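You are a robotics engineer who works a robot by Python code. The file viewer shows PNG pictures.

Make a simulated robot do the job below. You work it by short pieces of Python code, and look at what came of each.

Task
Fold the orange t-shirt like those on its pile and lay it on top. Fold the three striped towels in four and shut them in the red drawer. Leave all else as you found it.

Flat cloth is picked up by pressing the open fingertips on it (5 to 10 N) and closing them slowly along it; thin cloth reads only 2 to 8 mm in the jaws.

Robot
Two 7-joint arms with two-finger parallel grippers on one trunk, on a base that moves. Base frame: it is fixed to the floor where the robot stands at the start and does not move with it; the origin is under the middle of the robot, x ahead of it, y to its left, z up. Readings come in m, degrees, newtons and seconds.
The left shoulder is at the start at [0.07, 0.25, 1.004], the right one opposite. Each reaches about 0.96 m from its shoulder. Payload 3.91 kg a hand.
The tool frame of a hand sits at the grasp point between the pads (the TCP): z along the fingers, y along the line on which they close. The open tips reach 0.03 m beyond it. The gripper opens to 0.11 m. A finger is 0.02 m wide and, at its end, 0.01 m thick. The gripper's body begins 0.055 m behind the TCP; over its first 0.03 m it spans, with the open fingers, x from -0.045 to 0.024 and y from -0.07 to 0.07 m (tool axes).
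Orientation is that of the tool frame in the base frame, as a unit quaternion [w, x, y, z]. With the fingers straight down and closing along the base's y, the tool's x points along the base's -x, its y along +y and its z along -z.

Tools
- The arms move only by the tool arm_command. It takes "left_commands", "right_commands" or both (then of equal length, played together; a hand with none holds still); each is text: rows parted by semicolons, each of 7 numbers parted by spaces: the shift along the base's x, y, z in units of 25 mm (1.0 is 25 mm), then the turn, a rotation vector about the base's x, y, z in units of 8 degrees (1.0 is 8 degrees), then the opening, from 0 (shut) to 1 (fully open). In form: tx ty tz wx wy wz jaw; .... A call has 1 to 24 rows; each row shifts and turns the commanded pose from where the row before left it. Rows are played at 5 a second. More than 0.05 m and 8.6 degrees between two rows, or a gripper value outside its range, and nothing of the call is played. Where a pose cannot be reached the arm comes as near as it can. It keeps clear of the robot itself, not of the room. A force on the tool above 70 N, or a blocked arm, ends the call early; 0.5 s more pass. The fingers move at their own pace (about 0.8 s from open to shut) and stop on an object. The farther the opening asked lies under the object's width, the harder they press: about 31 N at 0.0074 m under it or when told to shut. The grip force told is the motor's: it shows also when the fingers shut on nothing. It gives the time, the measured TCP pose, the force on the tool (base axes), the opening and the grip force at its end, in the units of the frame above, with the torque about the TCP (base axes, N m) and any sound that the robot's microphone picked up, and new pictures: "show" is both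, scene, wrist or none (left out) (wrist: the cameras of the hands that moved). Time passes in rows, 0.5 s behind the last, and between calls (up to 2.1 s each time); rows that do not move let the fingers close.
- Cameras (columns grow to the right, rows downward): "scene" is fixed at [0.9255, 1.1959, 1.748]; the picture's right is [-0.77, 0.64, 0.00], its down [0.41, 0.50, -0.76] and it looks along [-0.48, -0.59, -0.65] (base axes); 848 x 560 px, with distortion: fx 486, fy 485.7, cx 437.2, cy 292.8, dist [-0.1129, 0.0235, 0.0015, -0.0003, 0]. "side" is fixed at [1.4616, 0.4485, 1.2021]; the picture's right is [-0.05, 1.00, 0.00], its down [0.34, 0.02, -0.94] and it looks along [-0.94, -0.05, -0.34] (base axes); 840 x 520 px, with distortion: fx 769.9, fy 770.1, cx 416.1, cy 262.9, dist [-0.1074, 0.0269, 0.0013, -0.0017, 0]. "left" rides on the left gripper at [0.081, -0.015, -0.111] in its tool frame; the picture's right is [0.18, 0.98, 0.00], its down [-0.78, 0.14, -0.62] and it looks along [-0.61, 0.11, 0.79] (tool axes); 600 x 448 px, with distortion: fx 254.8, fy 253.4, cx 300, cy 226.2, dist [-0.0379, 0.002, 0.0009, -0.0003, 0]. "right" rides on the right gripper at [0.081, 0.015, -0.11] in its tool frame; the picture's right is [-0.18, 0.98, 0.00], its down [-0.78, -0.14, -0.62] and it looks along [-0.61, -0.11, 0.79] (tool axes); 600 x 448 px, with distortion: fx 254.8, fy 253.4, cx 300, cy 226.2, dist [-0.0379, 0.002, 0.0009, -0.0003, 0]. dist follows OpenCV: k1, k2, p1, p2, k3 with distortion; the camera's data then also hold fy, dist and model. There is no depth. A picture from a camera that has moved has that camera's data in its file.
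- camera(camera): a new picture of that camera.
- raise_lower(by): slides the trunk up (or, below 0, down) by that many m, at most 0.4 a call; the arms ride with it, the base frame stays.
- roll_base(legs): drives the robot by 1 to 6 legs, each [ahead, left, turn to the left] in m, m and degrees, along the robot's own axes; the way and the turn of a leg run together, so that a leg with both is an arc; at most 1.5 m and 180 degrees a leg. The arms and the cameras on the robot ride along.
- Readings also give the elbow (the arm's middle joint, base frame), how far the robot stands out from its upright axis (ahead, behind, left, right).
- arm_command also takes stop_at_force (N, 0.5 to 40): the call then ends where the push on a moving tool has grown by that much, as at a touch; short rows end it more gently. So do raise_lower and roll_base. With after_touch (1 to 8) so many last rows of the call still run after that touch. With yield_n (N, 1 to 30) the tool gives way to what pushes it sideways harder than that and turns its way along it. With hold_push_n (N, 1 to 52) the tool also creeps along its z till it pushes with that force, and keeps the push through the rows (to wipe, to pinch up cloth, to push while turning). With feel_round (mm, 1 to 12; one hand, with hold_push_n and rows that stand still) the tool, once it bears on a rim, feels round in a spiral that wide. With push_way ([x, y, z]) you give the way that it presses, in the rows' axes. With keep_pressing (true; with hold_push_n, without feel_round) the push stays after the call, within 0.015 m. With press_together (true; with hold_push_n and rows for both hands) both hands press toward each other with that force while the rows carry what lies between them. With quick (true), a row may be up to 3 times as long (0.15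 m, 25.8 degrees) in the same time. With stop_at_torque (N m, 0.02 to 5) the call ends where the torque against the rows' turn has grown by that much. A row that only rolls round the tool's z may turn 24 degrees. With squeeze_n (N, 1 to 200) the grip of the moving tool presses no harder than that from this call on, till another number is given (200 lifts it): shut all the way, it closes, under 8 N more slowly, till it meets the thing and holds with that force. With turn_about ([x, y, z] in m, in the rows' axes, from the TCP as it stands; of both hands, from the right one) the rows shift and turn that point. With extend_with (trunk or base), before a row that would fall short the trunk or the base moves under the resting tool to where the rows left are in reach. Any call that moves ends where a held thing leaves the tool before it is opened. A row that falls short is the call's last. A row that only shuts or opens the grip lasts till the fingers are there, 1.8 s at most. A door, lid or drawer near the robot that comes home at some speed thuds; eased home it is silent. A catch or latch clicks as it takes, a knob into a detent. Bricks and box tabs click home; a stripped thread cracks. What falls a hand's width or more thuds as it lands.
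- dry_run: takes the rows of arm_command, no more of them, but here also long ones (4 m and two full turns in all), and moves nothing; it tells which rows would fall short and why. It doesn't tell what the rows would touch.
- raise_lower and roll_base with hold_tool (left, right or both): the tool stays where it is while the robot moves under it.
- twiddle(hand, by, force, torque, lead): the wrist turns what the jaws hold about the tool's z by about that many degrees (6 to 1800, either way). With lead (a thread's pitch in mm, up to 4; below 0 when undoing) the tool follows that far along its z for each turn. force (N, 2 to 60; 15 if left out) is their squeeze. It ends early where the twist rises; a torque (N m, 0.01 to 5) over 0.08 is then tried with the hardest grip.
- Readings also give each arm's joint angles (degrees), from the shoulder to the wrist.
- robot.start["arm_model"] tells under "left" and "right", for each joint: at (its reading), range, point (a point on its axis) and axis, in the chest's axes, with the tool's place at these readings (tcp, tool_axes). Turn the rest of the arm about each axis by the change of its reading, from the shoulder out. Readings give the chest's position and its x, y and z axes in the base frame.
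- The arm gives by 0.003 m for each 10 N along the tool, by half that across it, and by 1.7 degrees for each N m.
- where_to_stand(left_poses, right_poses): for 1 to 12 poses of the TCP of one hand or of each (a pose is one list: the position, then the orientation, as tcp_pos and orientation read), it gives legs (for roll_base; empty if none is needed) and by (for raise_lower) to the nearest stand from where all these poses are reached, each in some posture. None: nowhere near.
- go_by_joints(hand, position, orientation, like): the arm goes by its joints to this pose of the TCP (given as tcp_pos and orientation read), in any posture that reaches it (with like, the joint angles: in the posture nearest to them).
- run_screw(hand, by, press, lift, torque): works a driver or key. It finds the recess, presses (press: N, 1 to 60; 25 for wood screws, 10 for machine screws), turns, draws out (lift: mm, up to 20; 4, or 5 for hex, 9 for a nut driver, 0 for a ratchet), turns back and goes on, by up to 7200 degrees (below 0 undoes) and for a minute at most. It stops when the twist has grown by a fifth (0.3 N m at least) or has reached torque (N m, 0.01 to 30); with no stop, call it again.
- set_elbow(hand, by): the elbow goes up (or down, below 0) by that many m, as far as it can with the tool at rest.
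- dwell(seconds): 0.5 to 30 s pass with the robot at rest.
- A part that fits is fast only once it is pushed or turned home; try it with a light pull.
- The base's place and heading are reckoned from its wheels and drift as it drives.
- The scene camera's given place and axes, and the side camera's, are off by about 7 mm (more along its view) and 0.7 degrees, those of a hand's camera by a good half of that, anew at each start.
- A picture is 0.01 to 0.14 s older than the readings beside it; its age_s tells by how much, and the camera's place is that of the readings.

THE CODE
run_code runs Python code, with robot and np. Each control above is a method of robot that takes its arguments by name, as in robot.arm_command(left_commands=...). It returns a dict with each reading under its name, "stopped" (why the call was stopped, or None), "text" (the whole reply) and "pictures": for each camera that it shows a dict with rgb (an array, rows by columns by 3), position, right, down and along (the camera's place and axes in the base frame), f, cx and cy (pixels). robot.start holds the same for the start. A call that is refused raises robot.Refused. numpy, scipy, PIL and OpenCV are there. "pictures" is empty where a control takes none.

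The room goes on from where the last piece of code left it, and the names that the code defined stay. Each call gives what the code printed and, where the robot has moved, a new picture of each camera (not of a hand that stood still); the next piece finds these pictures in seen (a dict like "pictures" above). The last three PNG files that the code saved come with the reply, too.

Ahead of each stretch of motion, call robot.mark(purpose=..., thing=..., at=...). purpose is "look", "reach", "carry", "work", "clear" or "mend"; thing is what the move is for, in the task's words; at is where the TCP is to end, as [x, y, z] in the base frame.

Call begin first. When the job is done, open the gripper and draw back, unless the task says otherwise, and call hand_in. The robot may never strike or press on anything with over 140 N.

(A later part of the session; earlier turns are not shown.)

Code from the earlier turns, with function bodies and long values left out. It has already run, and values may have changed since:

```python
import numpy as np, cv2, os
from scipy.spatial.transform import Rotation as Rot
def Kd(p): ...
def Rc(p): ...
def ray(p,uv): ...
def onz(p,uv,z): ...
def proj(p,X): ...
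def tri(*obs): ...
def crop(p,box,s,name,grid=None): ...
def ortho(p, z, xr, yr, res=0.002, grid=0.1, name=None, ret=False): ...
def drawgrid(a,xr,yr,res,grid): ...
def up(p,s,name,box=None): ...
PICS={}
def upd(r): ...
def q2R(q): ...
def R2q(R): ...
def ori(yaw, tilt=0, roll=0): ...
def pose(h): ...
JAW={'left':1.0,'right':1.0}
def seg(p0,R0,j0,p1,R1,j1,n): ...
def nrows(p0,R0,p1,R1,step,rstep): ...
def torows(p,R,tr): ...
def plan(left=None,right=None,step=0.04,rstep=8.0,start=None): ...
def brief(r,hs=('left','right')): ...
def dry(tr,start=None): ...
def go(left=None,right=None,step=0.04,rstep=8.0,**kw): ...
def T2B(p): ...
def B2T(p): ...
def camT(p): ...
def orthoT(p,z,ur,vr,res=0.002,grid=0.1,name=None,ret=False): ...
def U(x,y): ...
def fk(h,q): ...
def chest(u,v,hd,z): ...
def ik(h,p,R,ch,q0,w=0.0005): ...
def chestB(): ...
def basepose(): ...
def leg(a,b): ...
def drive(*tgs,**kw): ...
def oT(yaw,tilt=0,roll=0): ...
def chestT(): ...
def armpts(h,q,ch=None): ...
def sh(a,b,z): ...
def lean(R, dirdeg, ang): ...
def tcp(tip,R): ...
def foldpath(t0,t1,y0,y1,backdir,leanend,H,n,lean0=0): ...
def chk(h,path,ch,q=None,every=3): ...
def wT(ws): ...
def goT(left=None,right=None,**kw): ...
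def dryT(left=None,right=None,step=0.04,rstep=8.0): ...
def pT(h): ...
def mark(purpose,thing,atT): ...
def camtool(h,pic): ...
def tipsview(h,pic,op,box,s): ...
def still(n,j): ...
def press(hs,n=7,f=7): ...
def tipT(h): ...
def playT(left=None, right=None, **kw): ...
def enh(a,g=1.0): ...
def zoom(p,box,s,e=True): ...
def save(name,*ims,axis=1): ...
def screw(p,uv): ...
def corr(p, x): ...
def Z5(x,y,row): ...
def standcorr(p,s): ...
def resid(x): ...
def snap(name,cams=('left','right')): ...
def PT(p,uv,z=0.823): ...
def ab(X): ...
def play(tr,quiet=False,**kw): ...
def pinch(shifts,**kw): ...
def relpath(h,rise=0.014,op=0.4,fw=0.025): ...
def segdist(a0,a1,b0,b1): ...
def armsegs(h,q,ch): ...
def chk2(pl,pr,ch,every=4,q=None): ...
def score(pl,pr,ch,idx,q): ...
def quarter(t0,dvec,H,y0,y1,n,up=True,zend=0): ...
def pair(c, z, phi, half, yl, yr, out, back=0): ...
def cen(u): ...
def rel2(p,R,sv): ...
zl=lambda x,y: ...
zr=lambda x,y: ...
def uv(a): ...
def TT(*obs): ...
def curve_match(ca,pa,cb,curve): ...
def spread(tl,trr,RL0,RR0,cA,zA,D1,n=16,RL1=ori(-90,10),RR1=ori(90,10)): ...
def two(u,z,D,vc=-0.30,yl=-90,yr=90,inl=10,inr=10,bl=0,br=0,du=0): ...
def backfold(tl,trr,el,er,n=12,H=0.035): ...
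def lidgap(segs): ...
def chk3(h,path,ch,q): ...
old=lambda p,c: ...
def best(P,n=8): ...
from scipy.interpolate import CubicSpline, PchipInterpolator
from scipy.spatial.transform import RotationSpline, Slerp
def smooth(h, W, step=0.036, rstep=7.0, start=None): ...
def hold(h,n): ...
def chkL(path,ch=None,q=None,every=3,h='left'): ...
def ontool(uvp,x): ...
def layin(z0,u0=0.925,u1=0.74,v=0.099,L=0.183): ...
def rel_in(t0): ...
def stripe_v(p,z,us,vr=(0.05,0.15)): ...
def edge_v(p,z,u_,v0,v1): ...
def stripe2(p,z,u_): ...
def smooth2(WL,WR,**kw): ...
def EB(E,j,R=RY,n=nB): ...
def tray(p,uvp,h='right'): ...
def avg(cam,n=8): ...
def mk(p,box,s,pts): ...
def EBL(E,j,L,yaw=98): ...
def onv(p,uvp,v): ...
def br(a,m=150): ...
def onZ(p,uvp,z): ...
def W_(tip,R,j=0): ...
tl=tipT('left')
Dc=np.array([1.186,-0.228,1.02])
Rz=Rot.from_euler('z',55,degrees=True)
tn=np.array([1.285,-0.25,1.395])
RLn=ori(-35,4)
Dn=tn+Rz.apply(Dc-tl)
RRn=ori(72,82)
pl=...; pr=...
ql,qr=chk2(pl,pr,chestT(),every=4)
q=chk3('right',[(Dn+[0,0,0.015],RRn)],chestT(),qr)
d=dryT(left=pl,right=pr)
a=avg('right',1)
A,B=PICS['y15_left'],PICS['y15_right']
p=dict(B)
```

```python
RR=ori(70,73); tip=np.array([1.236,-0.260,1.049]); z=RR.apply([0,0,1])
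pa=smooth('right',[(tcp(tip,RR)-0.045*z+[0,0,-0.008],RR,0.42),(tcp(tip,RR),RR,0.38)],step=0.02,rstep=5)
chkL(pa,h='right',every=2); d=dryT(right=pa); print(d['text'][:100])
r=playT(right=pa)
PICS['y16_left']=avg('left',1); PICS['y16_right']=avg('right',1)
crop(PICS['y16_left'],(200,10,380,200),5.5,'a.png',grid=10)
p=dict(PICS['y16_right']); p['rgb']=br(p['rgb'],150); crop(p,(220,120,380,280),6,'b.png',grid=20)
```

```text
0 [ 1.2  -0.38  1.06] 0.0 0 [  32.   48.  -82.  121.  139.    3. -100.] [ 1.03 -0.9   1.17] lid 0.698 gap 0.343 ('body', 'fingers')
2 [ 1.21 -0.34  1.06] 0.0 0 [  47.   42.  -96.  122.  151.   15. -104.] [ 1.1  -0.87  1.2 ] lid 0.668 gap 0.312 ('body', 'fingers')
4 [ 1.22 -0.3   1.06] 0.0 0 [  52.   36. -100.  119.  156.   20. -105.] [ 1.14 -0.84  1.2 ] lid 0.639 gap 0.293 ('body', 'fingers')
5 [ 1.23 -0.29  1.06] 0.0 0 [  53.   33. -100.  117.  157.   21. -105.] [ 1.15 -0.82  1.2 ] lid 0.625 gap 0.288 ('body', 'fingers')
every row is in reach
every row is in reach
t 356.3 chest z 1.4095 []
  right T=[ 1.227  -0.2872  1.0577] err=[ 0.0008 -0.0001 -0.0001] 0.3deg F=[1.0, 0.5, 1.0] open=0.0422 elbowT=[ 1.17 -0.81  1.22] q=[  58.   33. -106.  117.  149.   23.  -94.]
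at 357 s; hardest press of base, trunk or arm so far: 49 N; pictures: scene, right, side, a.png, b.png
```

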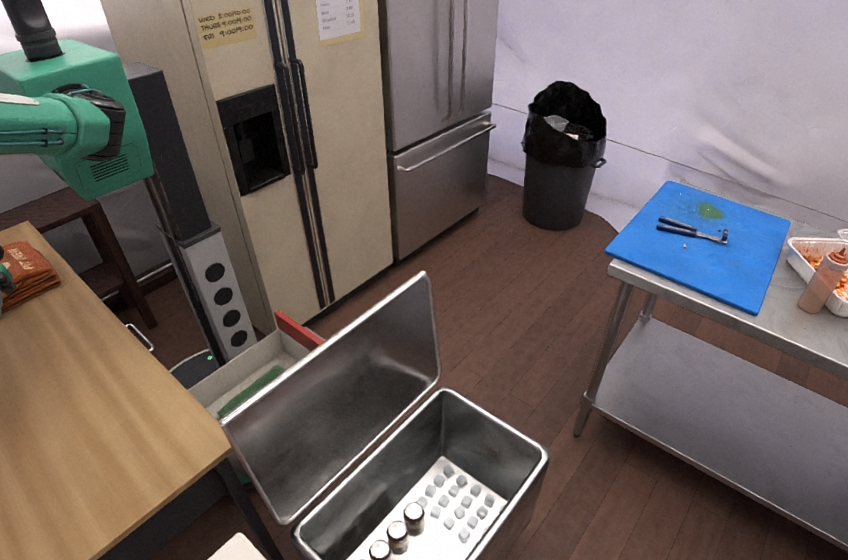

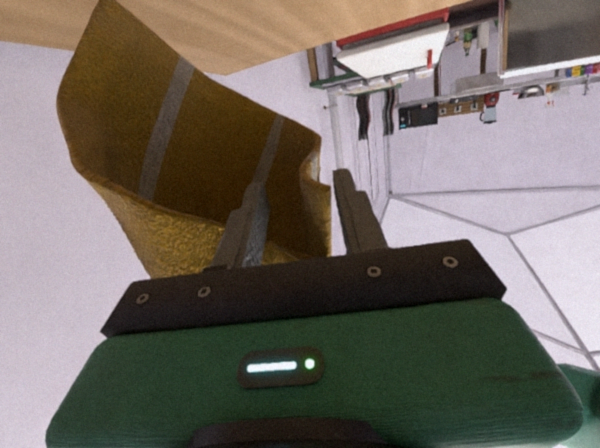

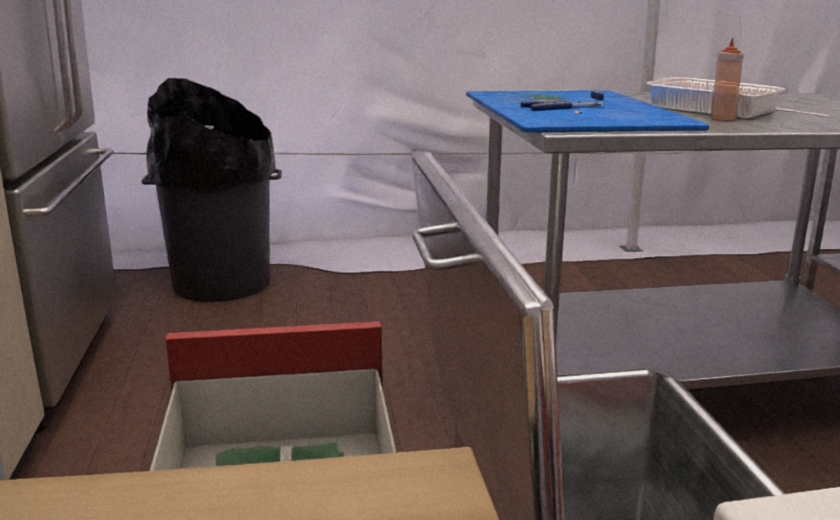

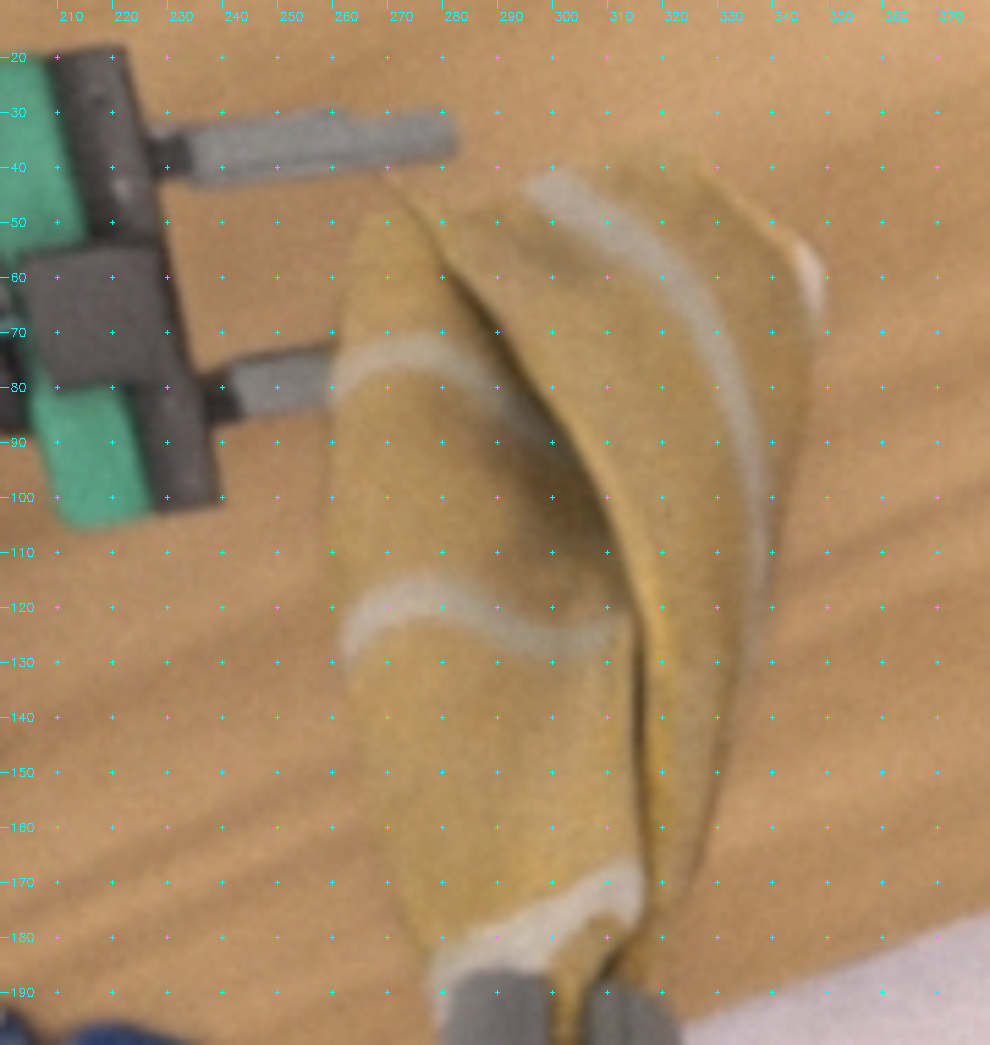

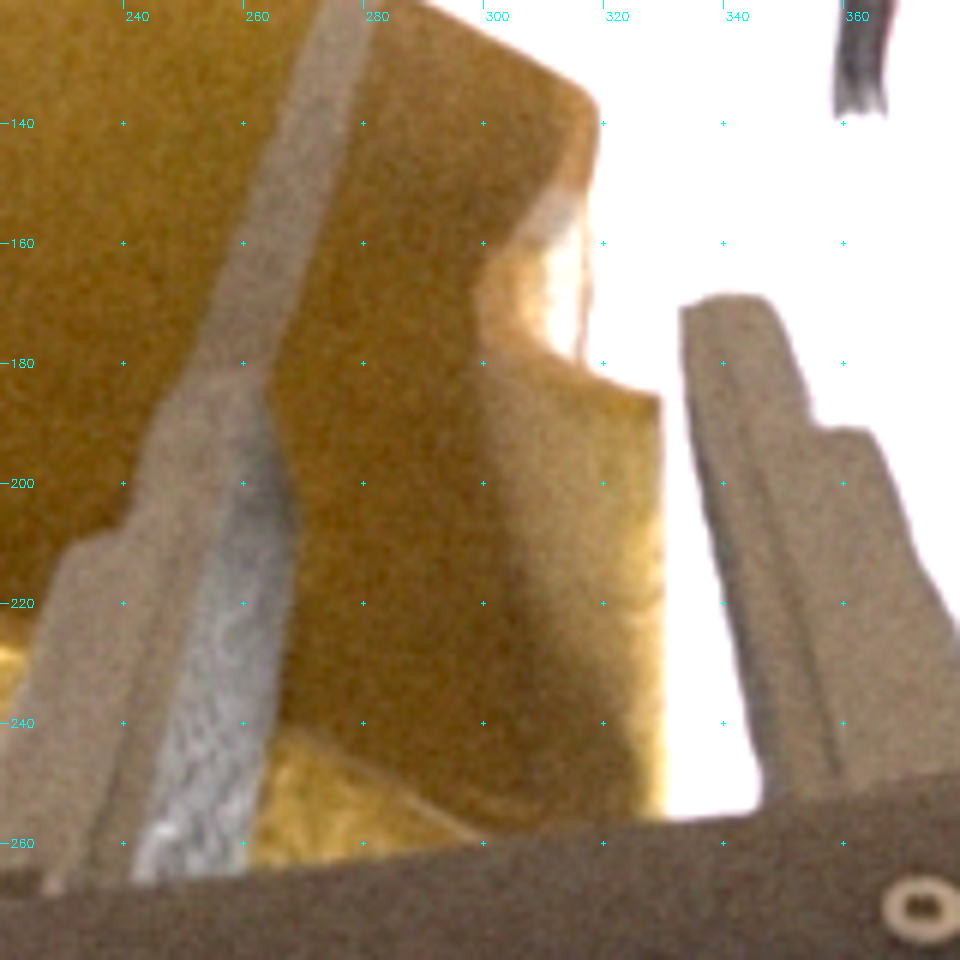

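```python
X,e=TT((PICS['y16_left'],(268.5,41)),(PICS['y16_right'],(330,186))); p,R=pT('right'); ct=R.inv().apply(X-p); print(X,e,ct)
p2=p+R.apply([0.004,0.006,np.clip(ct[2]-0.006,-0.006,0.006)])
r=playT(right=[(p2,R,0.32),(p2,R,0.22),(p2,R,0.11),(p2,R,0),(p2,R,0),(p2,R,0)])
print(r['right_opening'],r['right_gripper_force'])
PICS['y17_left']=avg('left',1); PICS['y17_right']=avg('right',1)
crop(PICS['y17_left'],(200,10,380,200),5,'a.png',grid=10)
p=dict(PICS['y17_right']); p['rgb']=br(p['rgb'],150); crop(p,(220,120,380,280),6,'b.png',grid=20)
print(tipT('left'),tipT('right'),np.linalg.norm(tipT('left')-tipT('right')))
```

```text
[ 1.2119 -0.275   1.0455] [0.0004, 0.0004] [0.0098 0.0184 0.0096]
t 363.4 chest z 1.4095 []
  right T=[ 1.2222 -0.2828  1.0528] err=[0.     0.0002 0.    ] 0.1deg F=[1.0, 0.5, 1.3] open=0.0037 elbowT=[ 1.17 -0.81  1.21] q=[  56.   32. -106.  117.  148.   24.  -94.]
0.0037 4.8
[ 1.2846 -0.2491  1.3947] [ 1.2321 -0.2559  1.044 ] 0.3545904222014662
at 364 s; hardest press of base, trunk or arm so far: 49 N; pictures: scene, right, side, a.png, b.png
```

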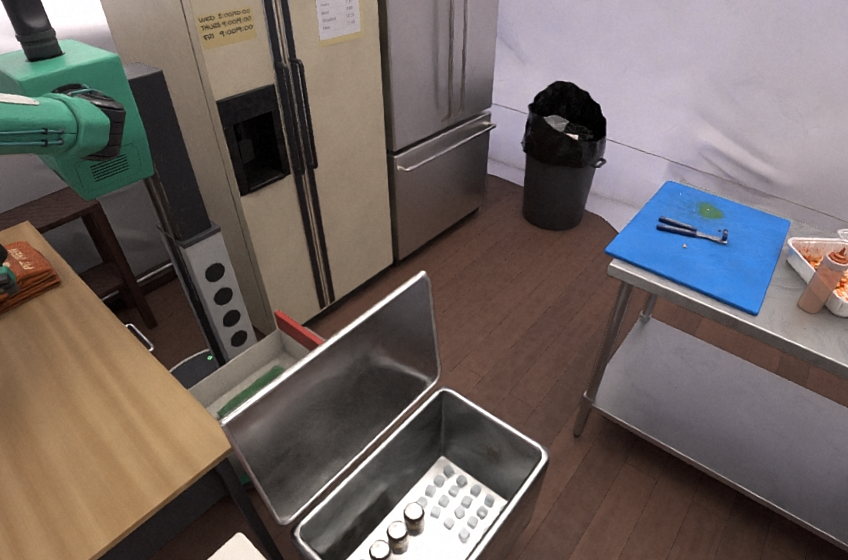

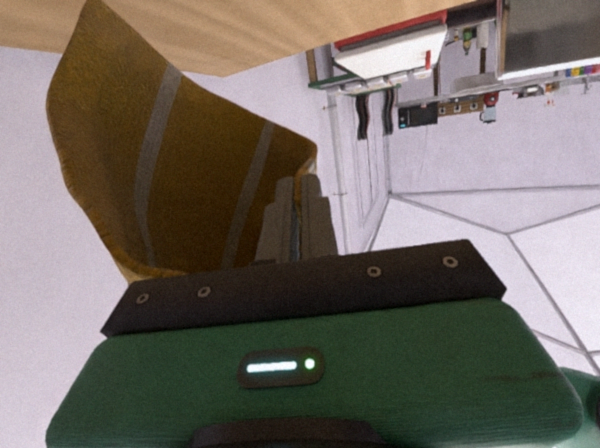

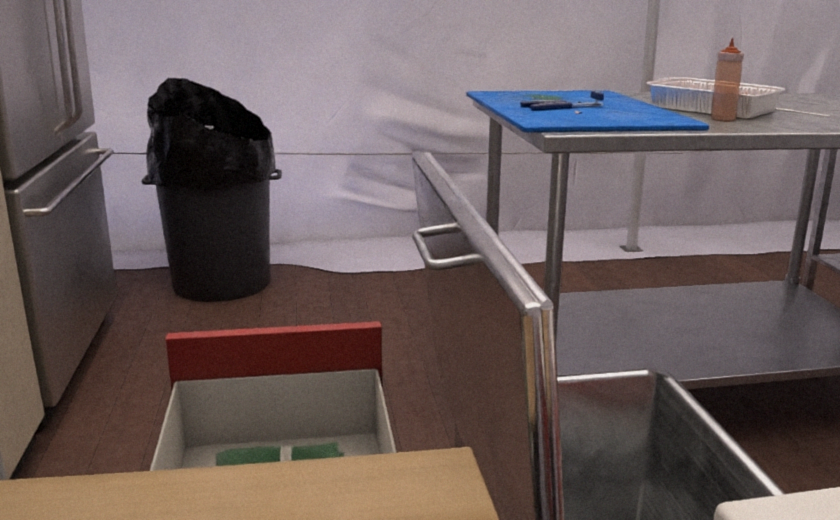

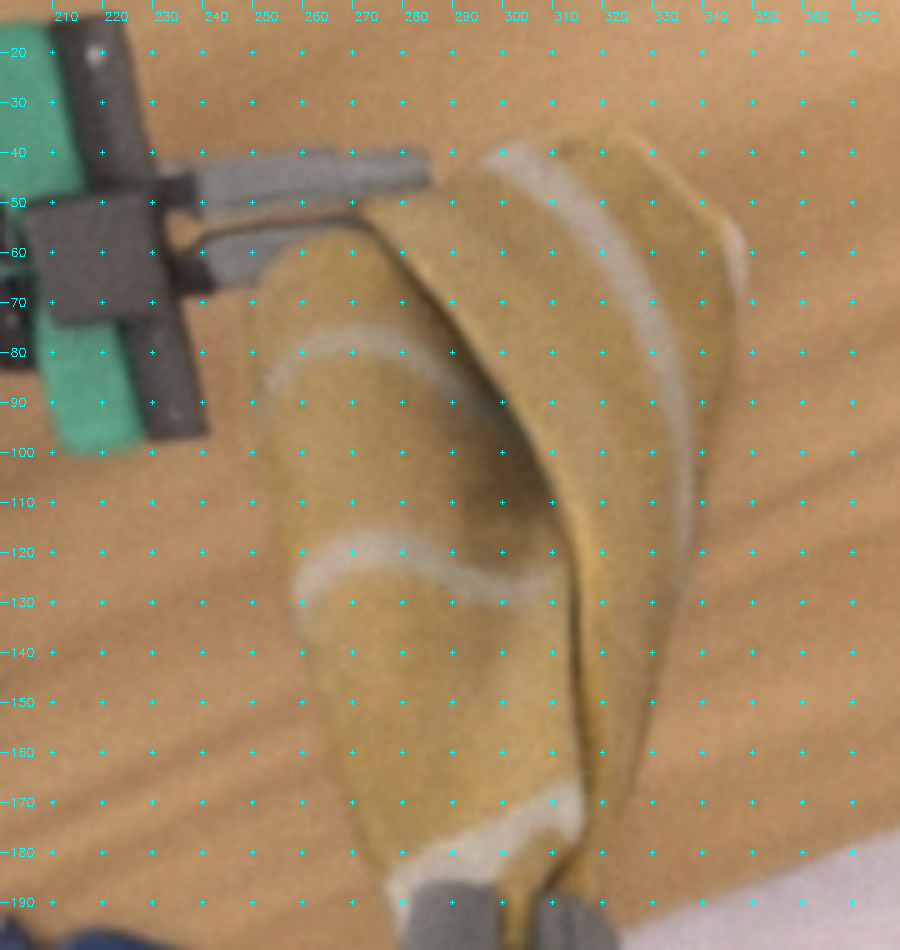

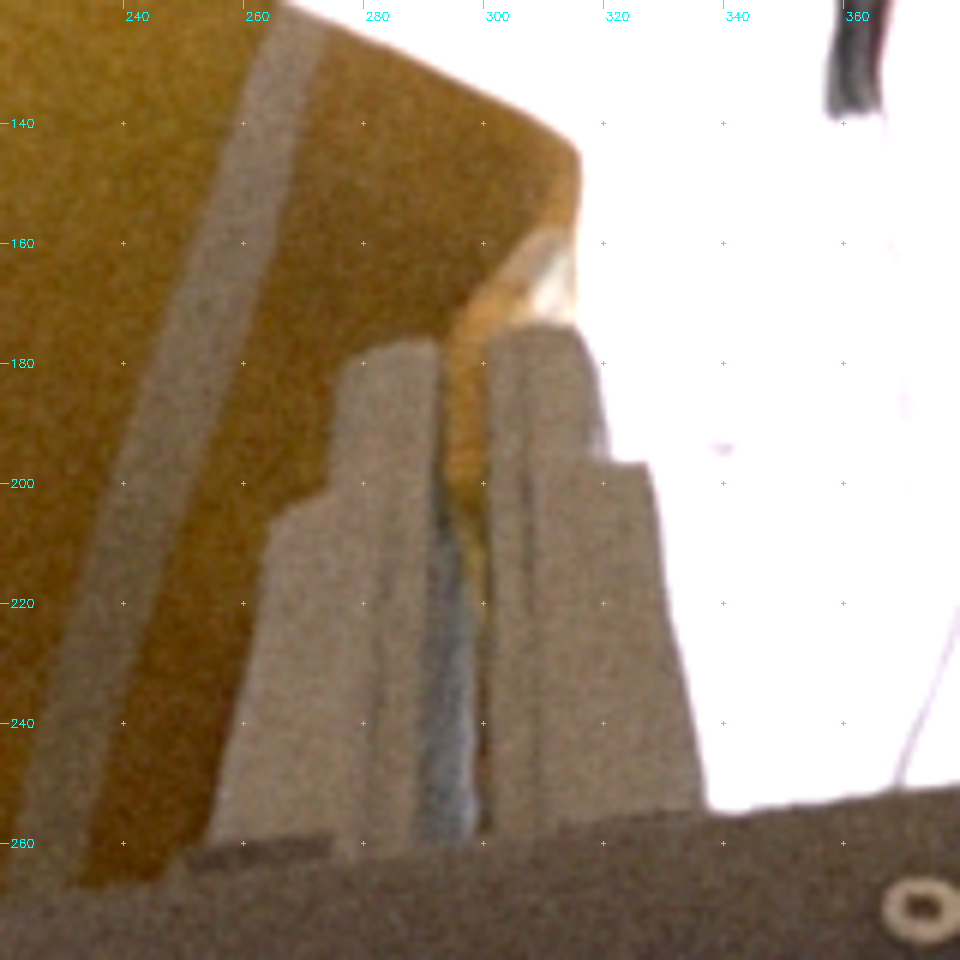

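```python
def e_(a): return np.array([np.cos(np.radians(a)),np.sin(np.radians(a))])
def lay2(c,al,dd,s,z,D,psi,bl=0,br_=0,yr=0):
    cc=np.array(c)+s*e_(dd)
    RL=lean(ori(psi),dd,bl); RR=lean(ori(al+180+yr),dd,br_)
    return W_(np.r_[cc-D/2*e_(al),z],RL),W_(np.r_[cc+D/2*e_(al),z],RR)
def ik2(a,b,ch,ql,qr):
    ql,e1,r1,el1=ik('left',a[0],a[1],ch,ql,0.002); qr,e2,r2,el2=ik('right',b[0],b[1],ch,qr,0.002)
    m=min(segdist(x[0],x[1],y[0],y[1])-x[2]-y[2] for x in armsegs('left',ql,ch) for y in armsegs('right',qr,ch))
    return ql,qr,f"L {e1:.3f} {r1:.0f} {ql.round(0)} {el1.round(2)} R {e2:.3f} {r2:.0f} {qr.round(0)} gap {m:.2f}"
for al,dd,c in[(-180,90,(1.31,-0.33)),(-180,-90,(1.31,-0.20)),(-160,110,(1.33,-0.33)),(-160,-70,(1.28,-0.2))]:
  for psi in(110,135):
    ch=chest(0.807,-0.365,0,1.41); ql=np.array([70,20,-70,80,60,-100,160.]); qr=np.array([70,40,-85,120,80,-90,50.])
    print(al,dd,c,psi)
    for s_,z_,b in[(-0.03,1.2,0),(0.175,0.95,0),(0.03,0.835,35)]:
        a,b_=lay2(c,al,dd,s_,z_,0.37,psi,b,b); ql,qr,t=ik2(a,b_,ch,ql,qr); print('  ',t)
```

```text
-180 90 (1.31, -0.33) 110
   L 0.000 0 [  76.    7.  -65.   67.   68. -106.  164.] [ 1.27 -0.08  1.33] R 0.000 0 [  81.   15.  -82.  131.   88. -100.  116.] gap 0.13
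   L 0.000 0 [ 58.  27. -69.  67.  62. -83. 147.] [1.19 0.05 1.22] R 0.000 0 [  63.  -12. -105.   90.   63.  -82.  108.] gap 0.09
   L 0.014 4 [ 57. -20. -88.   6.  42. -78. 150.] [ 1.19 -0.27  1.21] R 0.000 0 [  46.   26. -108.  105.   35.  -36.   97.] gap 0.13
-180 90 (1.31, -0.33) 135
   L 0.024 7 [  65.   -2.  -40.   64.   41. -113.  170.] [ 1.25 -0.14  1.26] R 0.000 0 [  81.   15.  -82.  131.   88. -100.  116.] gap 0.09
   L 0.000 0 [ 44.  18. -39.  67.  38. -96. 161.] [ 1.16 -0.    1.15] R 0.000 0 [  63.  -12. -105.   90.   63.  -82.  108.] gap 0.03
   L 0.014 4 [ 52. -21. -24.  10. -23. -80. 170.] [ 1.18 -0.26  1.2 ] R 0.000 0 [  46.   26. -108.  105.   35.  -36.   97.] gap 0.13
-180 -90 (1.31, -0.2) 110
   L 0.000 0 [  74.   29.  -62.   79.   72. -106.  154.] [1.23 0.06 1.32] R 0.000 0 [  80.  -12.  -82.  104.   83. -102.  115.] gap 0.04
   L 0.000 0 [ 61.   2. -73.  51.  58. -83. 157.] [ 1.23 -0.12  1.22] R 0.000 0 [  64.   19. -108.  120.   55.  -82.  108.] gap 0.16
   L 0.000 0 [ 44.  16. -50.  42.  81. -66. 113.] [ 1.16 -0.01  1.14] R 0.000 0 [  44.  -21. -107.   59.   53. -107.   93.] gap 0.05
-180 -90 (1.31, -0.2) 135
   L 0.009 4 [  66.   24.  -47.   78.   60. -113.  170.] [1.22 0.04 1.27] R 0.000 0 [  80.  -12.  -82.  104.   83. -102.  115.] gap 0.02
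   L 0.000 0 [ 49.  -6. -41.  51.  26. -94. 170.] [ 1.19 -0.17  1.16] R 0.000 0 [  64.   19. -108.  120.   55.  -82.  108.] gap 0.10
   L 0.000 0 [ 38.   7. -17.  42.  52. -77. 133.] [ 1.14 -0.07  1.11] R 0.000 0 [  44.  -21. -107.   59.   53. -107.   93.] gap -0.00
-160 110 (1.33, -0.33) 110
   L 0.000 0 [  76.   13.  -64.   68.   69. -105.  158.] [ 1.26 -0.04  1.33] R 0.000 0 [ 81.  27. -80. 133.  88. -99.  84.] gap 0.22
   L 0.000 0 [ 53.  37. -68.  80.  63. -83. 149.] [1.15 0.11 1.22] R 0.000 0 [  59.   -2. -105.  105.   57.  -86.   92.] gap 0.18
   L 0.019 5 [ 58. -15. -84.   6.  47. -82. 141.] [ 1.2  -0.23  1.21] R 0.000 0 [  47.   33. -102.  101.   70.  -38.   46.] gap 0.18
-160 110 (1.33, -0.33) 135
   L 0.015 5 [  67.    6.  -43.   65.   48. -113.  170.] [ 1.25 -0.08  1.27] R 0.000 0 [ 81.  27. -80. 133.  88. -99.  84.] gap 0.19
   L 0.000 0 [ 40.  29. -42.  80.  45. -96. 165.] [1.12 0.07 1.15] R 0.000 0 [  59.   -2. -105.  105.   57.  -86.   92.] gap 0.15
   L 0.019 5 [ 57. -15. -62.   6.  25. -83. 165.] [ 1.2  -0.23  1.21] R 0.000 0 [  47.   33. -102.  101.   70.  -38.   46.] gap 0.18
-160 -70 (1.28, -0.2) 110
   L 0.000 0 [  71.   40.  -60.   92.   75. -107.  155.] [1.18 0.13 1.32] R 0.000 0 [  81.   -5.  -83.  117.   86. -101.  102.] gap 0.11
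   L 0.000 0 [ 61.   9. -72.  54.  60. -83. 152.] [ 1.23 -0.07  1.23] R 0.000 0 [  67.   28. -108.  120.   57.  -77.   79.] gap 0.22
   L 0.000 0 [ 35.  31. -52.  64.  80. -53. 118.] [1.09 0.08 1.13] R 0.000 0 [  51.  -14. -120.   78.   54. -103.   90.] gap 0.16
-160 -70 (1.28, -0.2) 135
   L 0.012 6 [  62.   36.  -46.   90.   66. -113.  170.] [1.18 0.11 1.27] R 0.000 0 [  81.   -5.  -83.  117.   86. -101.  102.] gap 0.10
   L 0.000 0 [ 52.   4. -50.  54.  40. -91. 170.] [ 1.2  -0.1   1.18] R 0.000 0 [  67.   28. -108.  120.   57.  -77.   79.] gap 0.20
   L 0.000 0 [ 27.  22. -27.  64.  62. -65. 138.] [1.06 0.03 1.08] R 0.000 0 [  51.  -14. -120.   78.   54. -103.   90.] gap 0.10
at 364 s; hardest press of base, trunk or arm so far: 49 N; pictures: none, as the robot has not moved
```

```python
WL=[W_((1.33,-0.22,1.375),ori(20,0)),W_((1.39,-0.19,1.32),ori(70,-3)),W_((1.44,-0.17,1.25),ori(100,-6)),W_((1.469,-0.158,1.20),ori(115,-6))]
WR=[W_((1.19,-0.27,1.075),ori(60,58)),W_((1.15,-0.28,1.12),ori(44,36)),W_((1.13,-0.283,1.17),ori(28,14)),W_((1.131,-0.282,1.20),ori(20,0))]
def both(WL,WR,step=0.03,rstep=7.0):
    # both hands pass their waypoints at the same time
    S={h:[(*pT(h),JAW[h])]+list(W) for h,W in(('left',WL),('right',WR))}
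    c=[max(max(np.linalg.norm(np.array(S[h][i+1][0])-S[h][i][0])/step,np.degrees((S[h][i+1][1]*S[h][i][1].inv()).magnitude())/rstep,0.5) for h in S) for i in range(len(WL))]
    t=np.r_[0,np.cumsum(c)]; n=int(np.ceil(t[-1])); tt=np.linspace(0,t[-1],n+1)[1:]; tt[-1]=t[-1]; out=[]
    for h in S:
        Pp=PchipInterpolator(t,np.array([w[0] for w in S[h]]))(tt); Rr=Slerp(t,Rot.concatenate([w[1] for w in S[h]]))(tt); J=np.interp(tt,t,[w[2] for w in S[h]])
        out.append([(Pp[i],Rr[i],float(J[i])) for i in range(n)])
    return out
def tipd(pl,pr): return [round(float(np.linalg.norm(a[0]+0.03*a[1].apply([0,0,1])-b[0]-0.03*b[1].apply([0,0,1]))),3) for a,b in zip(pl,pr)]
pl,pr=both(WL,WR); print(len(pl),tipd(pl,pr))
ql,qr=chk2(pl,pr,chestT(),every=2)
d=dryT(left=pl,right=pr); print(d['text'][:800])
```

```text
22 [0.353, 0.351, 0.349, 0.346, 0.343, 0.34, 0.337, 0.335, 0.333, 0.331, 0.329, 0.328, 0.326, 0.325, 0.325, 0.326, 0.327, 0.33, 0.335, 0.342, 0.35, 0.36]
0 L 0.0 0 [119.  38. -92. 112. 115. -94.  48.] [1.17 0.11 1.57] R 0.0 0 [  59.   31. -108.  118.  152.   27.  -95.] [ 1.18 -0.81  1.22] gap 0.288 ('fingers', 'body')
2 L 0.0 0 [119.  38. -94. 111. 115. -93.  59.] [1.17 0.11 1.57] R 0.0 0 [  63.   30. -111.  122.  160.   35.  -98.] [ 1.19 -0.8   1.24] gap 0.281 ('fingers', 'body')
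4 L 0.0 0 [120.  38. -96. 109. 115. -93.  71.] [1.17 0.11 1.57] R 0.0 0 [  72.   26. -120.  126.  162.   44.  -90.] [ 1.23 -0.77  1.29] gap 0.274 ('fingers', 'body')
6 L 0.0 0 [120.  38. -99. 107. 115. -92.  82.] [1.17 0.11 1.57] R 0.0 0 [  91.   11. -137.  129.  162.   56.  -66.] [ 1.28 -0.68  1.4 ] gap 0.269 ('fingers', 'body')
8 L 0.0 0 [ 120.   38. -101.  105.  115.  -91.   93.] [1.17 0.11 1.57] R 0.004 4 [ 101.   -0. -145.  132.  162.   61.  -48.] [ 1.28 -0.6   1.47] gap 0.255 ('cam', 'fore')
10 L 0.0 0 [ 120.   38. -104.  103.  115.  -89.  103.] [1.17 0.12 1.57] R 0.01 11 [ 104.    0. -145.  134.  162.   59.  -44.] [ 1.27 -0.61  1.49] gap 0.247 ('cam', 'fore')
12 L 0.0 0 [ 119.   38. -106.  102.  115.  -87.  114.] [1.17 0.12 1.57] R 0.011 18 [ 110.   -1. -145.  135.  162.   51.  -34.] [ 1.26 -0.59  1.53] gap 0.23 ('cam', 'fore')
14 L 0.0 0 [ 118.   38. -109.   99.  114.  -85.  125.] [1.17 0.12 1.56] R 0.022 15 [ 139.  -21. -145.  136.  162.   32.    5.] [ 1.14 -0.46  1.68] gap 0.212 ('cam', 'fore')
16 L 0.0 0 [ 116.   39. -111.   97.  113.  -81.  135.] [1.18 0.12 1.55] R 0.025 13 [ 148.  -21. -140.  134.  162.   15.   20.] [ 1.09 -0.46  1.71] gap 0.228 ('upper', 'body')
18 L 0.0 0 [ 114.   39. -114.   95.  111.  -76.  146.] [1.18 0.12 1.54] R 0.0 0 [ 148.  -21. -126.  131.   82.  -21.  118.] [ 1.09 -0.46  1.72] gap 0.178 ('upper', 'fore')
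20 L 0.0 0 [ 111.   38. -116.   91.  109.  -71.  156.] [1.19 0.12 1.52] R 0.0 0 [ 135.   -9. -119.  125.  110.  -40.   91.] [ 1.17 -0.54  1.68] gap 0.174 ('upper', 'fore')
21 L 0.0 0 [ 109.   37. -118.   89.  108.  -69.  161.] [1.2  0.11 1.51] R 0.0 0 [ 131.   -6. -116.  121.  119.  -48.   85.] [ 1.19 -0.56  1.66] gap 0.176 ('upper', 'body')
right hand would fall short: row 9, 10, 11, 12, 13, 14, 15, 16, 17, 18, 19, 20, 21, 22 (row 9: joint 3, 5 at its end (1 is at the shoulder); short by 0.006 m and 3.0 degrees; another posture of the arm reaches the last pose; with extend_with the robot looks for a place from which the rows are in reach)
right hand would fall short: row 9, 10, 11, 12, 13, 14, 15, 16, 17, 18, 19, 20, 21, 22 (row 9: joint 3, 5 at its end (1 is at the shoulder); short by 0.006 m and 3.0 degrees; another posture of the arm reaches the last pose; with extend_with the robot looks for a place from which the rows are in reach)
at 364 s; hardest press of base, trunk or arm so far: 49 N; pictures: scene, side
```

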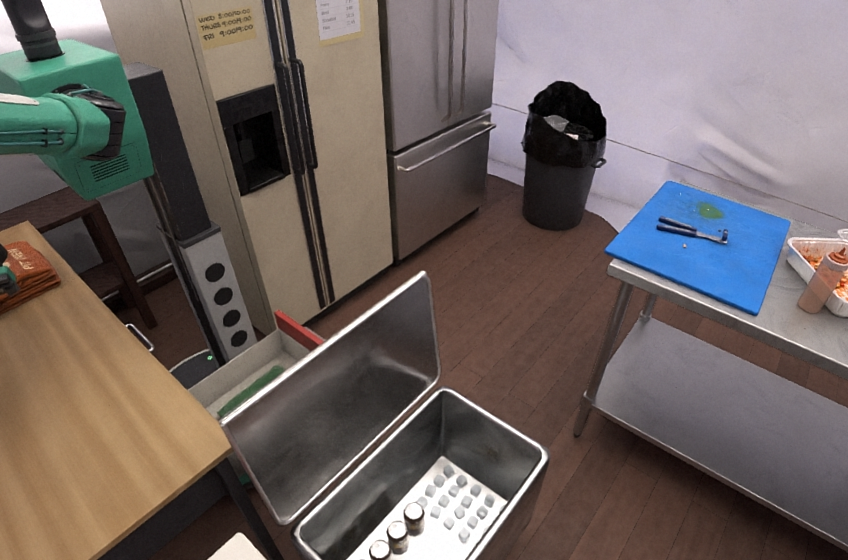

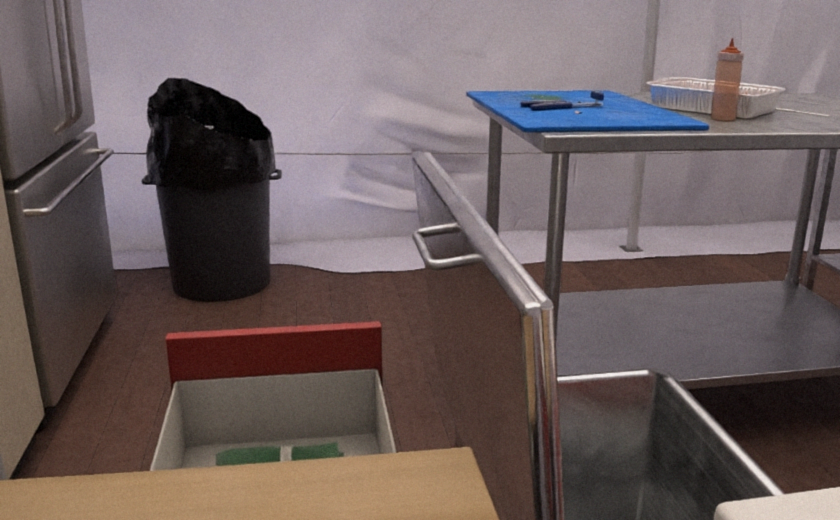

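```python
for WR in([W_((1.22,-0.27,1.06),ori(100,68)),W_((1.18,-0.29,1.10),ori(98,40)),W_((1.145,-0.29,1.16),ori(62,14)),W_((1.131,-0.282,1.20),ori(20,0))],
          [W_((1.22,-0.29,1.06),ori(108,70)),W_((1.185,-0.30,1.10),ori(105,38)),W_((1.15,-0.295,1.16),ori(65,12)),W_((1.131,-0.282,1.20),ori(20,0))]):
    pl,pr=both(WL,WR); print(len(pl),tipd(pl,pr))
    ql,qr=chk2(pl,pr,chestT(),every=2)
    d=dryT(left=pl,right=pr); print(d['text'][:500])
```

```text
28 [0.355, 0.354, 0.352, 0.35, 0.347, 0.344, 0.34, 0.337, 0.335, 0.331, 0.328, 0.325, 0.322, 0.321, 0.32, 0.319, 0.318, 0.319, 0.321, 0.324, 0.329, 0.332, 0.337, 0.341, 0.347, 0.352, 0.356, 0.36]
0 L 0.0 0 [119.  38. -92. 112. 115. -94.  48.] [1.17 0.11 1.57] R 0.0 0 [  59.   32. -107.  116.  149.   19.  -94.] [ 1.17 -0.81  1.22] gap 0.29 ('fingers', 'body')
2 L 0.0 0 [119.  38. -94. 111. 115. -93.  59.] [1.17 0.11 1.57] R 0.0 0 [  63.   33. -108.  114.  150.    9.  -93.] [ 1.19 -0.81  1.24] gap 0.284 ('fingers', 'body')
4 L 0.0 0 [120.  38. -96. 109. 115. -93.  71.] [1.17 0.11 1.57] R 0.0 0 [  66.   32. -110.  112.  150.    0.  -93.] [ 1.2  -0.81  1.26] gap 0.275 ('fingers', 'body')
6 L 0.0 0 [120.  38. -99. 107. 115. -92.  82.] [1.17 0.11 1.57] R 0.0 0 [  70.   32. -110.  110.  150.   -9.  -93.] [ 1.21 -0.81  1.28] gap 0.263 ('fingers', 'body')
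8 L 0.0 0 [ 120.   38. -101.  105.  115.  -91.   93.] [1.17 0.11 1.57] R 0.0 0 [  78.   30. -116.  111.  151.  -10.  -89.] [ 1.23 -0.8   1.32] gap 0.248 ('fingers', 'body')
10 L 0.0 0 [ 120.   38. -104.  103.  115.  -89.  103.] [1.17 0.12 1.57] R 0.0 0 [  91.   24. -127.  115.  155.   -3.  -84.] [ 1.25 -0.77  1.4 ] gap 0.229 ('fingers', 'body')
12 L 0.0 0 [ 119.   38. -106.  101.  114.  -87.  114.] [1.17 0.12 1.56] R 0.0 0 [ 103.   17. -136.  120.  160.    3.  -79.] [ 1.26 -0.72  1.48] gap 0.213 ('fingers', 'body')
14 L 0.0 0 [ 118.   38. -109.   99.  114.  -85.  125.] [1.17 0.12 1.56] R 0.0 0 [ 113.    8. -140.  124.  162.    6.  -70.] [ 1.25 -0.66  1.55] gap 0.205 ('fingers', 'body')
16 L 0.0 0 [ 117.   39. -110.   97.  113.  -82.  132.] [1.18 0.12 1.55] R 0.0 0 [ 126.   -4. -144.  129.  162.   12.  -47.] [ 1.21 -0.57  1.63] gap 0.211 ('fingers', 'body')
18 L 0.0 0 [ 115.   38. -113.   96.  112.  -78.  139.] [1.18 0.12 1.54] R 0.0 0 [ 139.  -16. -142.  131.  162.   11.  -22.] [ 1.14 -0.49  1.69] gap 0.22 ('body', 'body')
20 L 0.0 0 [ 114.   38. -115.   94.  111.  -75.  147.] [1.19 0.12 1.53] R 0.002 1 [ 149.  -21. -137.  130.  162.    1.   -2.] [ 1.08 -0.46  1.72] gap 0.211 ('body', 'body')
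22 L 0.0 0 [ 113.   38. -117.   92.  111.  -72.  151.] [1.19 0.12 1.53] R 0.0 0 [ 152.  -21. -133.  128.  140.  -10.   35.] [ 1.07 -0.46  1.73] gap 0.199 ('upper', 'body')
24 L 0.0 0 [ 113.   37. -120.   91.  111.  -69.  154.] [1.19 0.11 1.53] R 0.0 0 [ 152.  -20. -130.  125.  148.  -18.   42.] [ 1.07 -0.46  1.73] gap 0.186 ('upper', 'body')
26 L 0.0 0 [ 112.   36. -122.   90.  111.  -67.  158.] [1.2  0.11 1.53] R 0.0 0 [ 153.  -19. -129.  122.  155.  -26.   48.] [ 1.06 -0.47  1.73] gap 0.178 ('upper', 'body')
27 L 0.0 0 [ 112.   36. -122.   89.  111.  -67.  160.] [1.2  0.1  1.53] R 0.0 0 [ 153.  -20. -128.  121.  159.  -29.   52.] [ 1.06 -0.47  1.73] gap 0.175 ('upper', 'fore')
every row is in reach
every row is in reach
29 [0.355, 0.354, 0.353, 0.351, 0.349, 0.346, 0.344, 0.341, 0.339, 0.335, 0.331, 0.327, 0.324, 0.322, 0.32, 0.319, 0.318, 0.317, 0.318, 0.32, 0.324, 0.327, 0.331, 0.336, 0.341, 0.346, 0.351, 0.356, 0.36]
0 L 0.0 0 [119.  38. -92. 112. 115. -94.  48.] [1.17 0.11 1.57] R 0.0 0 [  58.   33. -106.  115.  148.   17.  -94.] [ 1.17 -0.82  1.22] gap 0.291 ('fingers', 'body')
2 L 0.0 0 [119.  38. -94. 111. 115. -93.  59.] [1.17 0.11 1.57] R 0.0 0 [  61.   35. -106.  113.  148.    3.  -94.] [ 1.17 -0.83  1.24] gap 0.289 ('fingers', 'body')
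4 L 0.0 0 [120.  38. -96. 109. 115. -93.  70.] [1.17 0.11 1.57] R 0.0 0 [  64.   35. -105.  110.  148.  -10.  -94.] [ 1.18 -0.83  1.25] gap 0.282 ('fingers', 'body')
6 L 0.0 0 [120.  38. -99. 107. 115. -92.  81.] [1.17 0.11 1.57] R 0.0 0 [  66.   34. -105.  106.  149.  -22.  -95.] [ 1.19 -0.83  1.27] gap 0.271 ('fingers', 'body')
8 L 0.0 0 [ 120.   38. -101.  105.  115.  -91.   92.] [1.17 0.11 1.57] R 0.0 0 [  73.   32. -110.  107.  147.  -24.  -91.] [ 1.21 -0.81  1.3 ] gap 0.254 ('fingers', 'body')
10 L 0.0 0 [ 120.   38. -104.  103.  115.  -89.  103.] [1.17 0.12 1.57] R 0.0 0 [  87.   28. -122.  112.  146.  -16.  -82.] [ 1.24 -0.79  1.38] gap 0.23 ('fingers', 'body')
12 L 0.0 0 [ 119.   38. -106.  101.  114.  -87.  114.] [1.17 0.12 1.56] R 0.0 0 [ 101.   20. -133.  117.  148.   -8.  -74.] [ 1.26 -0.74  1.47] gap 0.21 ('fingers', 'body')
14 L 0.0 0 [ 118.   38. -109.   99.  114.  -85.  124.] [1.17 0.12 1.56] R 0.0 0 [ 113.   10. -140.  122.  153.   -3.  -68.] [ 1.25 -0.67  1.55] gap 0.198 ('fingers', 'body')
16 L 0.0 0 [ 117.   39. -110.   98.  113.  -82.  132.] [1.18 0.12 1.55] R 0.0 0 [ 124.   -0. -143.  126.  162.    4.  -56.] [ 1.22 -0.6   1.62] gap 0.201 ('fingers', 'body')
18 L 0.0 0 [ 115.   39. -112.   96.  112.  -79.  138.] [1.18 0.12 1.54] R 0.0 0 [ 136.  -11. -143.  129.  162.    5.  -33.] [ 1.17 -0.53  1.68] gap 0.214 ('fingers', 'body')
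20 L 0.0 0 [ 114.   39. -113.   94.  111.  -76.  145.] [1.18 0.12 1.53] R 0.0 0 [ 146.  -19. -139.  129.  162.    0.  -12.] [ 1.1  -0.47  1.71] gap 0.206 ('body', 'body')
22 L 0.0 0 [ 112.   38. -115.   93.  110.  -74.  151.] [1.19 0.12 1.53] R 0.0 0 [ 151.  -21. -135.  127.  149.   -9.   18.] [ 1.07 -0.46  1.72] gap 0.206 ('body', 'body')
24 L 0.0 0 [ 112.   38. -117.   92.  110.  -72.  154.] [1.19 0.12 1.52] R 0.0 0 [ 153.  -21. -132.  126.  155.  -15.   27.] [ 1.06 -0.46  1.73] gap 0.193 ('upper', 'body')
26 L 0.0 0 [ 111.   37. -118.   90.  109.  -70.  157.] [1.2  0.11 1.52] R 0.0 0 [ 154.  -21. -130.  124.  160.  -22.   37.] [ 1.05 -0.46  1.74] gap 0.182 ('upper', 'body')
28 L 0.0 0 [ 110.   37. -119.   89.  109.  -69.  161.] [1.2  0.11 1.51] R 0.0 0 [ 154.  -20. -129.  121.  162.  -29.   49.] [ 1.06 -0.46  1.74] gap 0.176 ('upper', 'fore')
every row is in reach
every row is in reach
at 364 s; hardest press of base, trunk or arm so far: 49 N; pictures: scene, side
```

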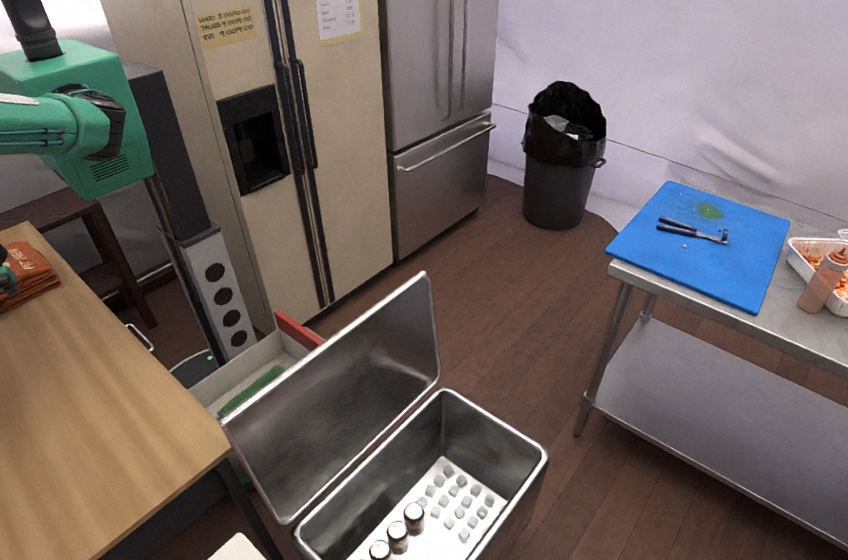

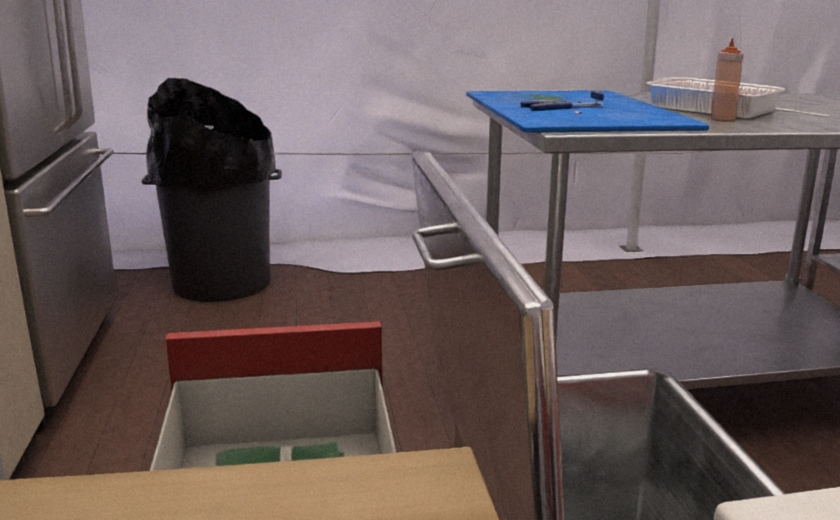

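```python
mark('work','yellow striped towel',pr[-1][0])
r=playT(left=pl[:15],right=pr[:15])
PICS['y18_left']=avg('left',1); PICS['y18_right']=avg('right',1)
print(r['left_opening'],r['right_opening'],r['left_gripper_force'],r['right_gripper_force'])
```

```text
t 367.2 chest z 1.4095 []
  left T=[ 1.3885 -0.1894  1.3528] err=[ 0.0005  0.0005 -0.    ] 0.5deg F=[0.4, -0.4, -0.7] open=0.0034 elbowT=[1.17 0.12 1.56] q=[ 119.   38. -109.  100.  114.  -85.  125.]
  right T=[ 1.1925 -0.3182  1.1206] err=[ 0.0009 -0.0002 -0.0003] 0.3deg F=[0.8, -0.1, 0.3] open=0.0037 elbowT=[ 1.25 -0.68  1.55] q=[ 112.   11. -139.  122.  128.   -3.  -43.]
0.0034 0.0037 8.7 4.9
at 368 s; hardest press of base, trunk or arm so far: 49 N; pictures: scene, right, left, side
```

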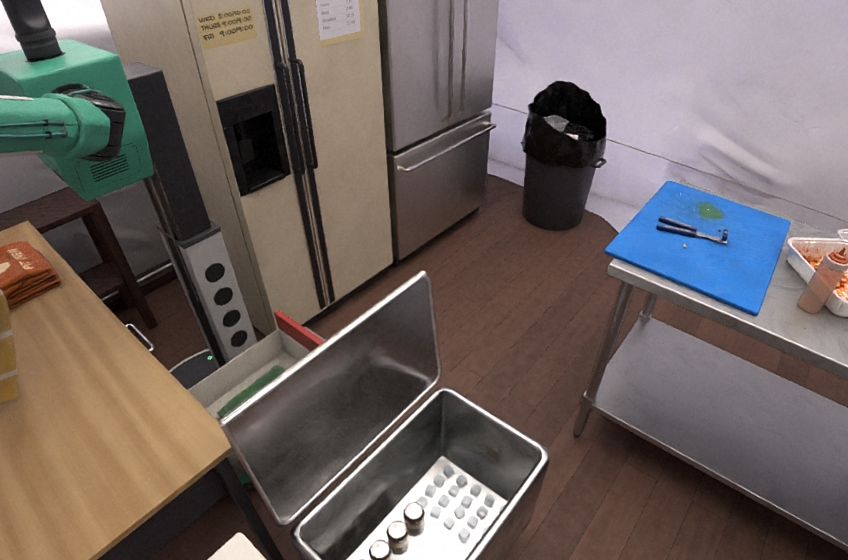

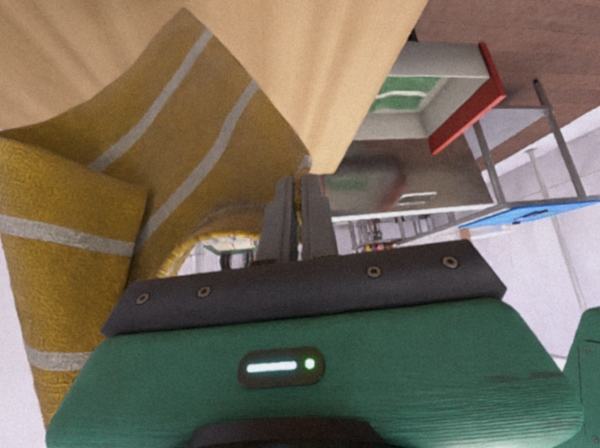

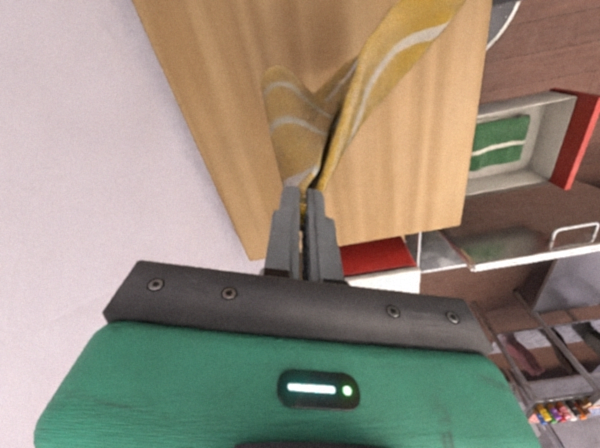

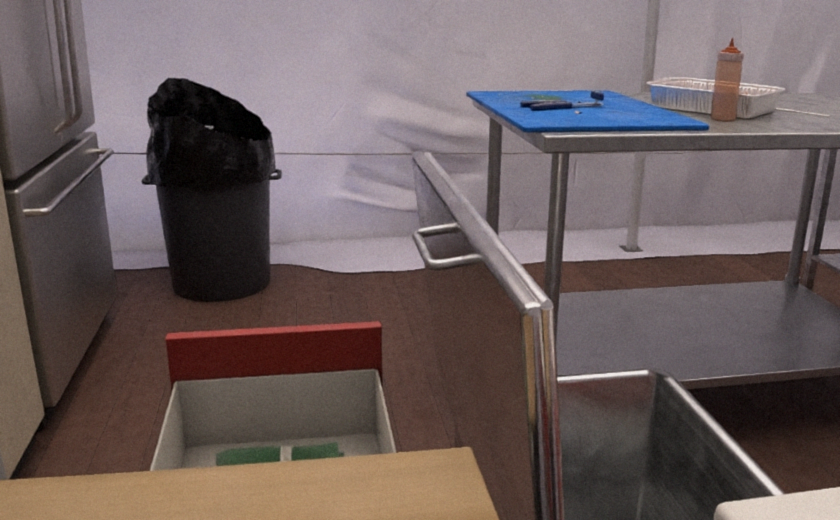

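```python
cY=(1.30,-0.22); DY=0.365
def LY(s_,z_,psi,bl=0,br_=0,yr=0,D=None): return lay2(cY,-160,-70,s_,z_,D or DY,psi,bl,br_,yr)
seq=[LY(-0.01,1.118,118),LY(0.095,1.025,120),LY(0.175,0.95,122),LY(0.08,0.88,135,22,22),LY(0.03,0.835,150,38,38)]
PL=pl[15:]+[a for a,b in seq]; PR=pr[15:]+[b for a,b in seq]
ql,qr=chk2(PL,PR,chestT(),every=2)
d=dryT(left=PL,right=PR); print(d['text'][:700])
print({k:v for k,v in d.items() if k not in('text','pictures')})
```

```text
0 L 0.0 0 [ 118.   39. -110.   99.  113.  -83.  129.] [1.18 0.12 1.56] R 0.0 0 [ 119.    5. -142.  124.  133.    1.  -38.] [ 1.24 -0.64  1.59] gap 0.198 ('fingers', 'body')
2 L 0.0 0 [ 116.   39. -111.   97.  112.  -81.  135.] [1.18 0.12 1.55] R 0.0 0 [ 131.   -7. -144.  128.  146.    6.  -28.] [ 1.19 -0.55  1.66] gap 0.207 ('fingers', 'body')
4 L 0.0 0 [ 115.   39. -113.   95.  111.  -78.  142.] [1.18 0.12 1.54] R 0.0 0 [ 141.  -16. -141.  129.  158.    4.  -18.] [ 1.13 -0.49  1.7 ] gap 0.21 ('body', 'body')
6 L 0.0 0 [ 113.   39. -115.   94.  111.  -75.  148.] [1.19 0.12 1.53] R 0.0 0 [ 150.  -21. -136.  128.  149.   -5.   10.] [ 1.08 -0.46  1.72] gap 0.204 ('body', 'body')
8 L 0.0 0 [ 113.   38. -117.   92.  110.  -72.  152.] [1.19 0.12 1.53] R 0.0 0 [ 152.  -21. -133.  127.  152.  -12.   23.] [ 1.07 -0.46  1.73] gap 0.2 ('upper', 'body')
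10 L 0.0 0 [ 113.   37. -120.   91.  111.  -70.  155.] [1.19 0.11 1.53] R 0.0 0 [ 154.  -21. -131.  125.  158.  -19.   32.] [ 1.06 -0.46  1.73] gap 0.187 ('upper', 'body')
12 L 0.0 0 [ 112.   36. -120.   90.  110.  -68.  159.] [1.2  0.11 1.52] R 0.0 0 [ 155.  -21. -130.  122.  162.  -25.   42.] [ 1.05 -0.46  1.74] gap 0.178 ('upper', 'body')
14 L 0.0 0 [ 105.   32. -125.   86.  106.  -65.  165.] [1.22 0.08 1.49] R 0.0 0 [ 134.  -21. -129.  119.  123.  -28.   84.] [ 1.15 -0.46  1.66] gap 0.172 ('upper', 'fore')
16 L 0.0 0 [  82.    3. -123.   48.  108.  -61.  165.] [ 1.28 -0.11  1.35] R 0.0 0 [ 100.    8. -145.  119.   67.  -39.   97.] [ 1.28 -0.66  1.46] gap 0.226 ('fore', 'fore')
18 L 0.0 0 [ 58.  34. -99.  61. 124. -30. 148.] [1.18 0.09 1.23] R 0.0 0 [  63.  -21. -134.   78.   71.  -92.   95.] [ 1.2  -0.46  1.23] gap 0.212 ('fore', 'fore')
every row is in reach
every row is in reach
{'stopped': None, 'every row is in reach': ''}
at 371 s; hardest press of base, trunk or arm so far: 49 N; pictures: scene, side
```

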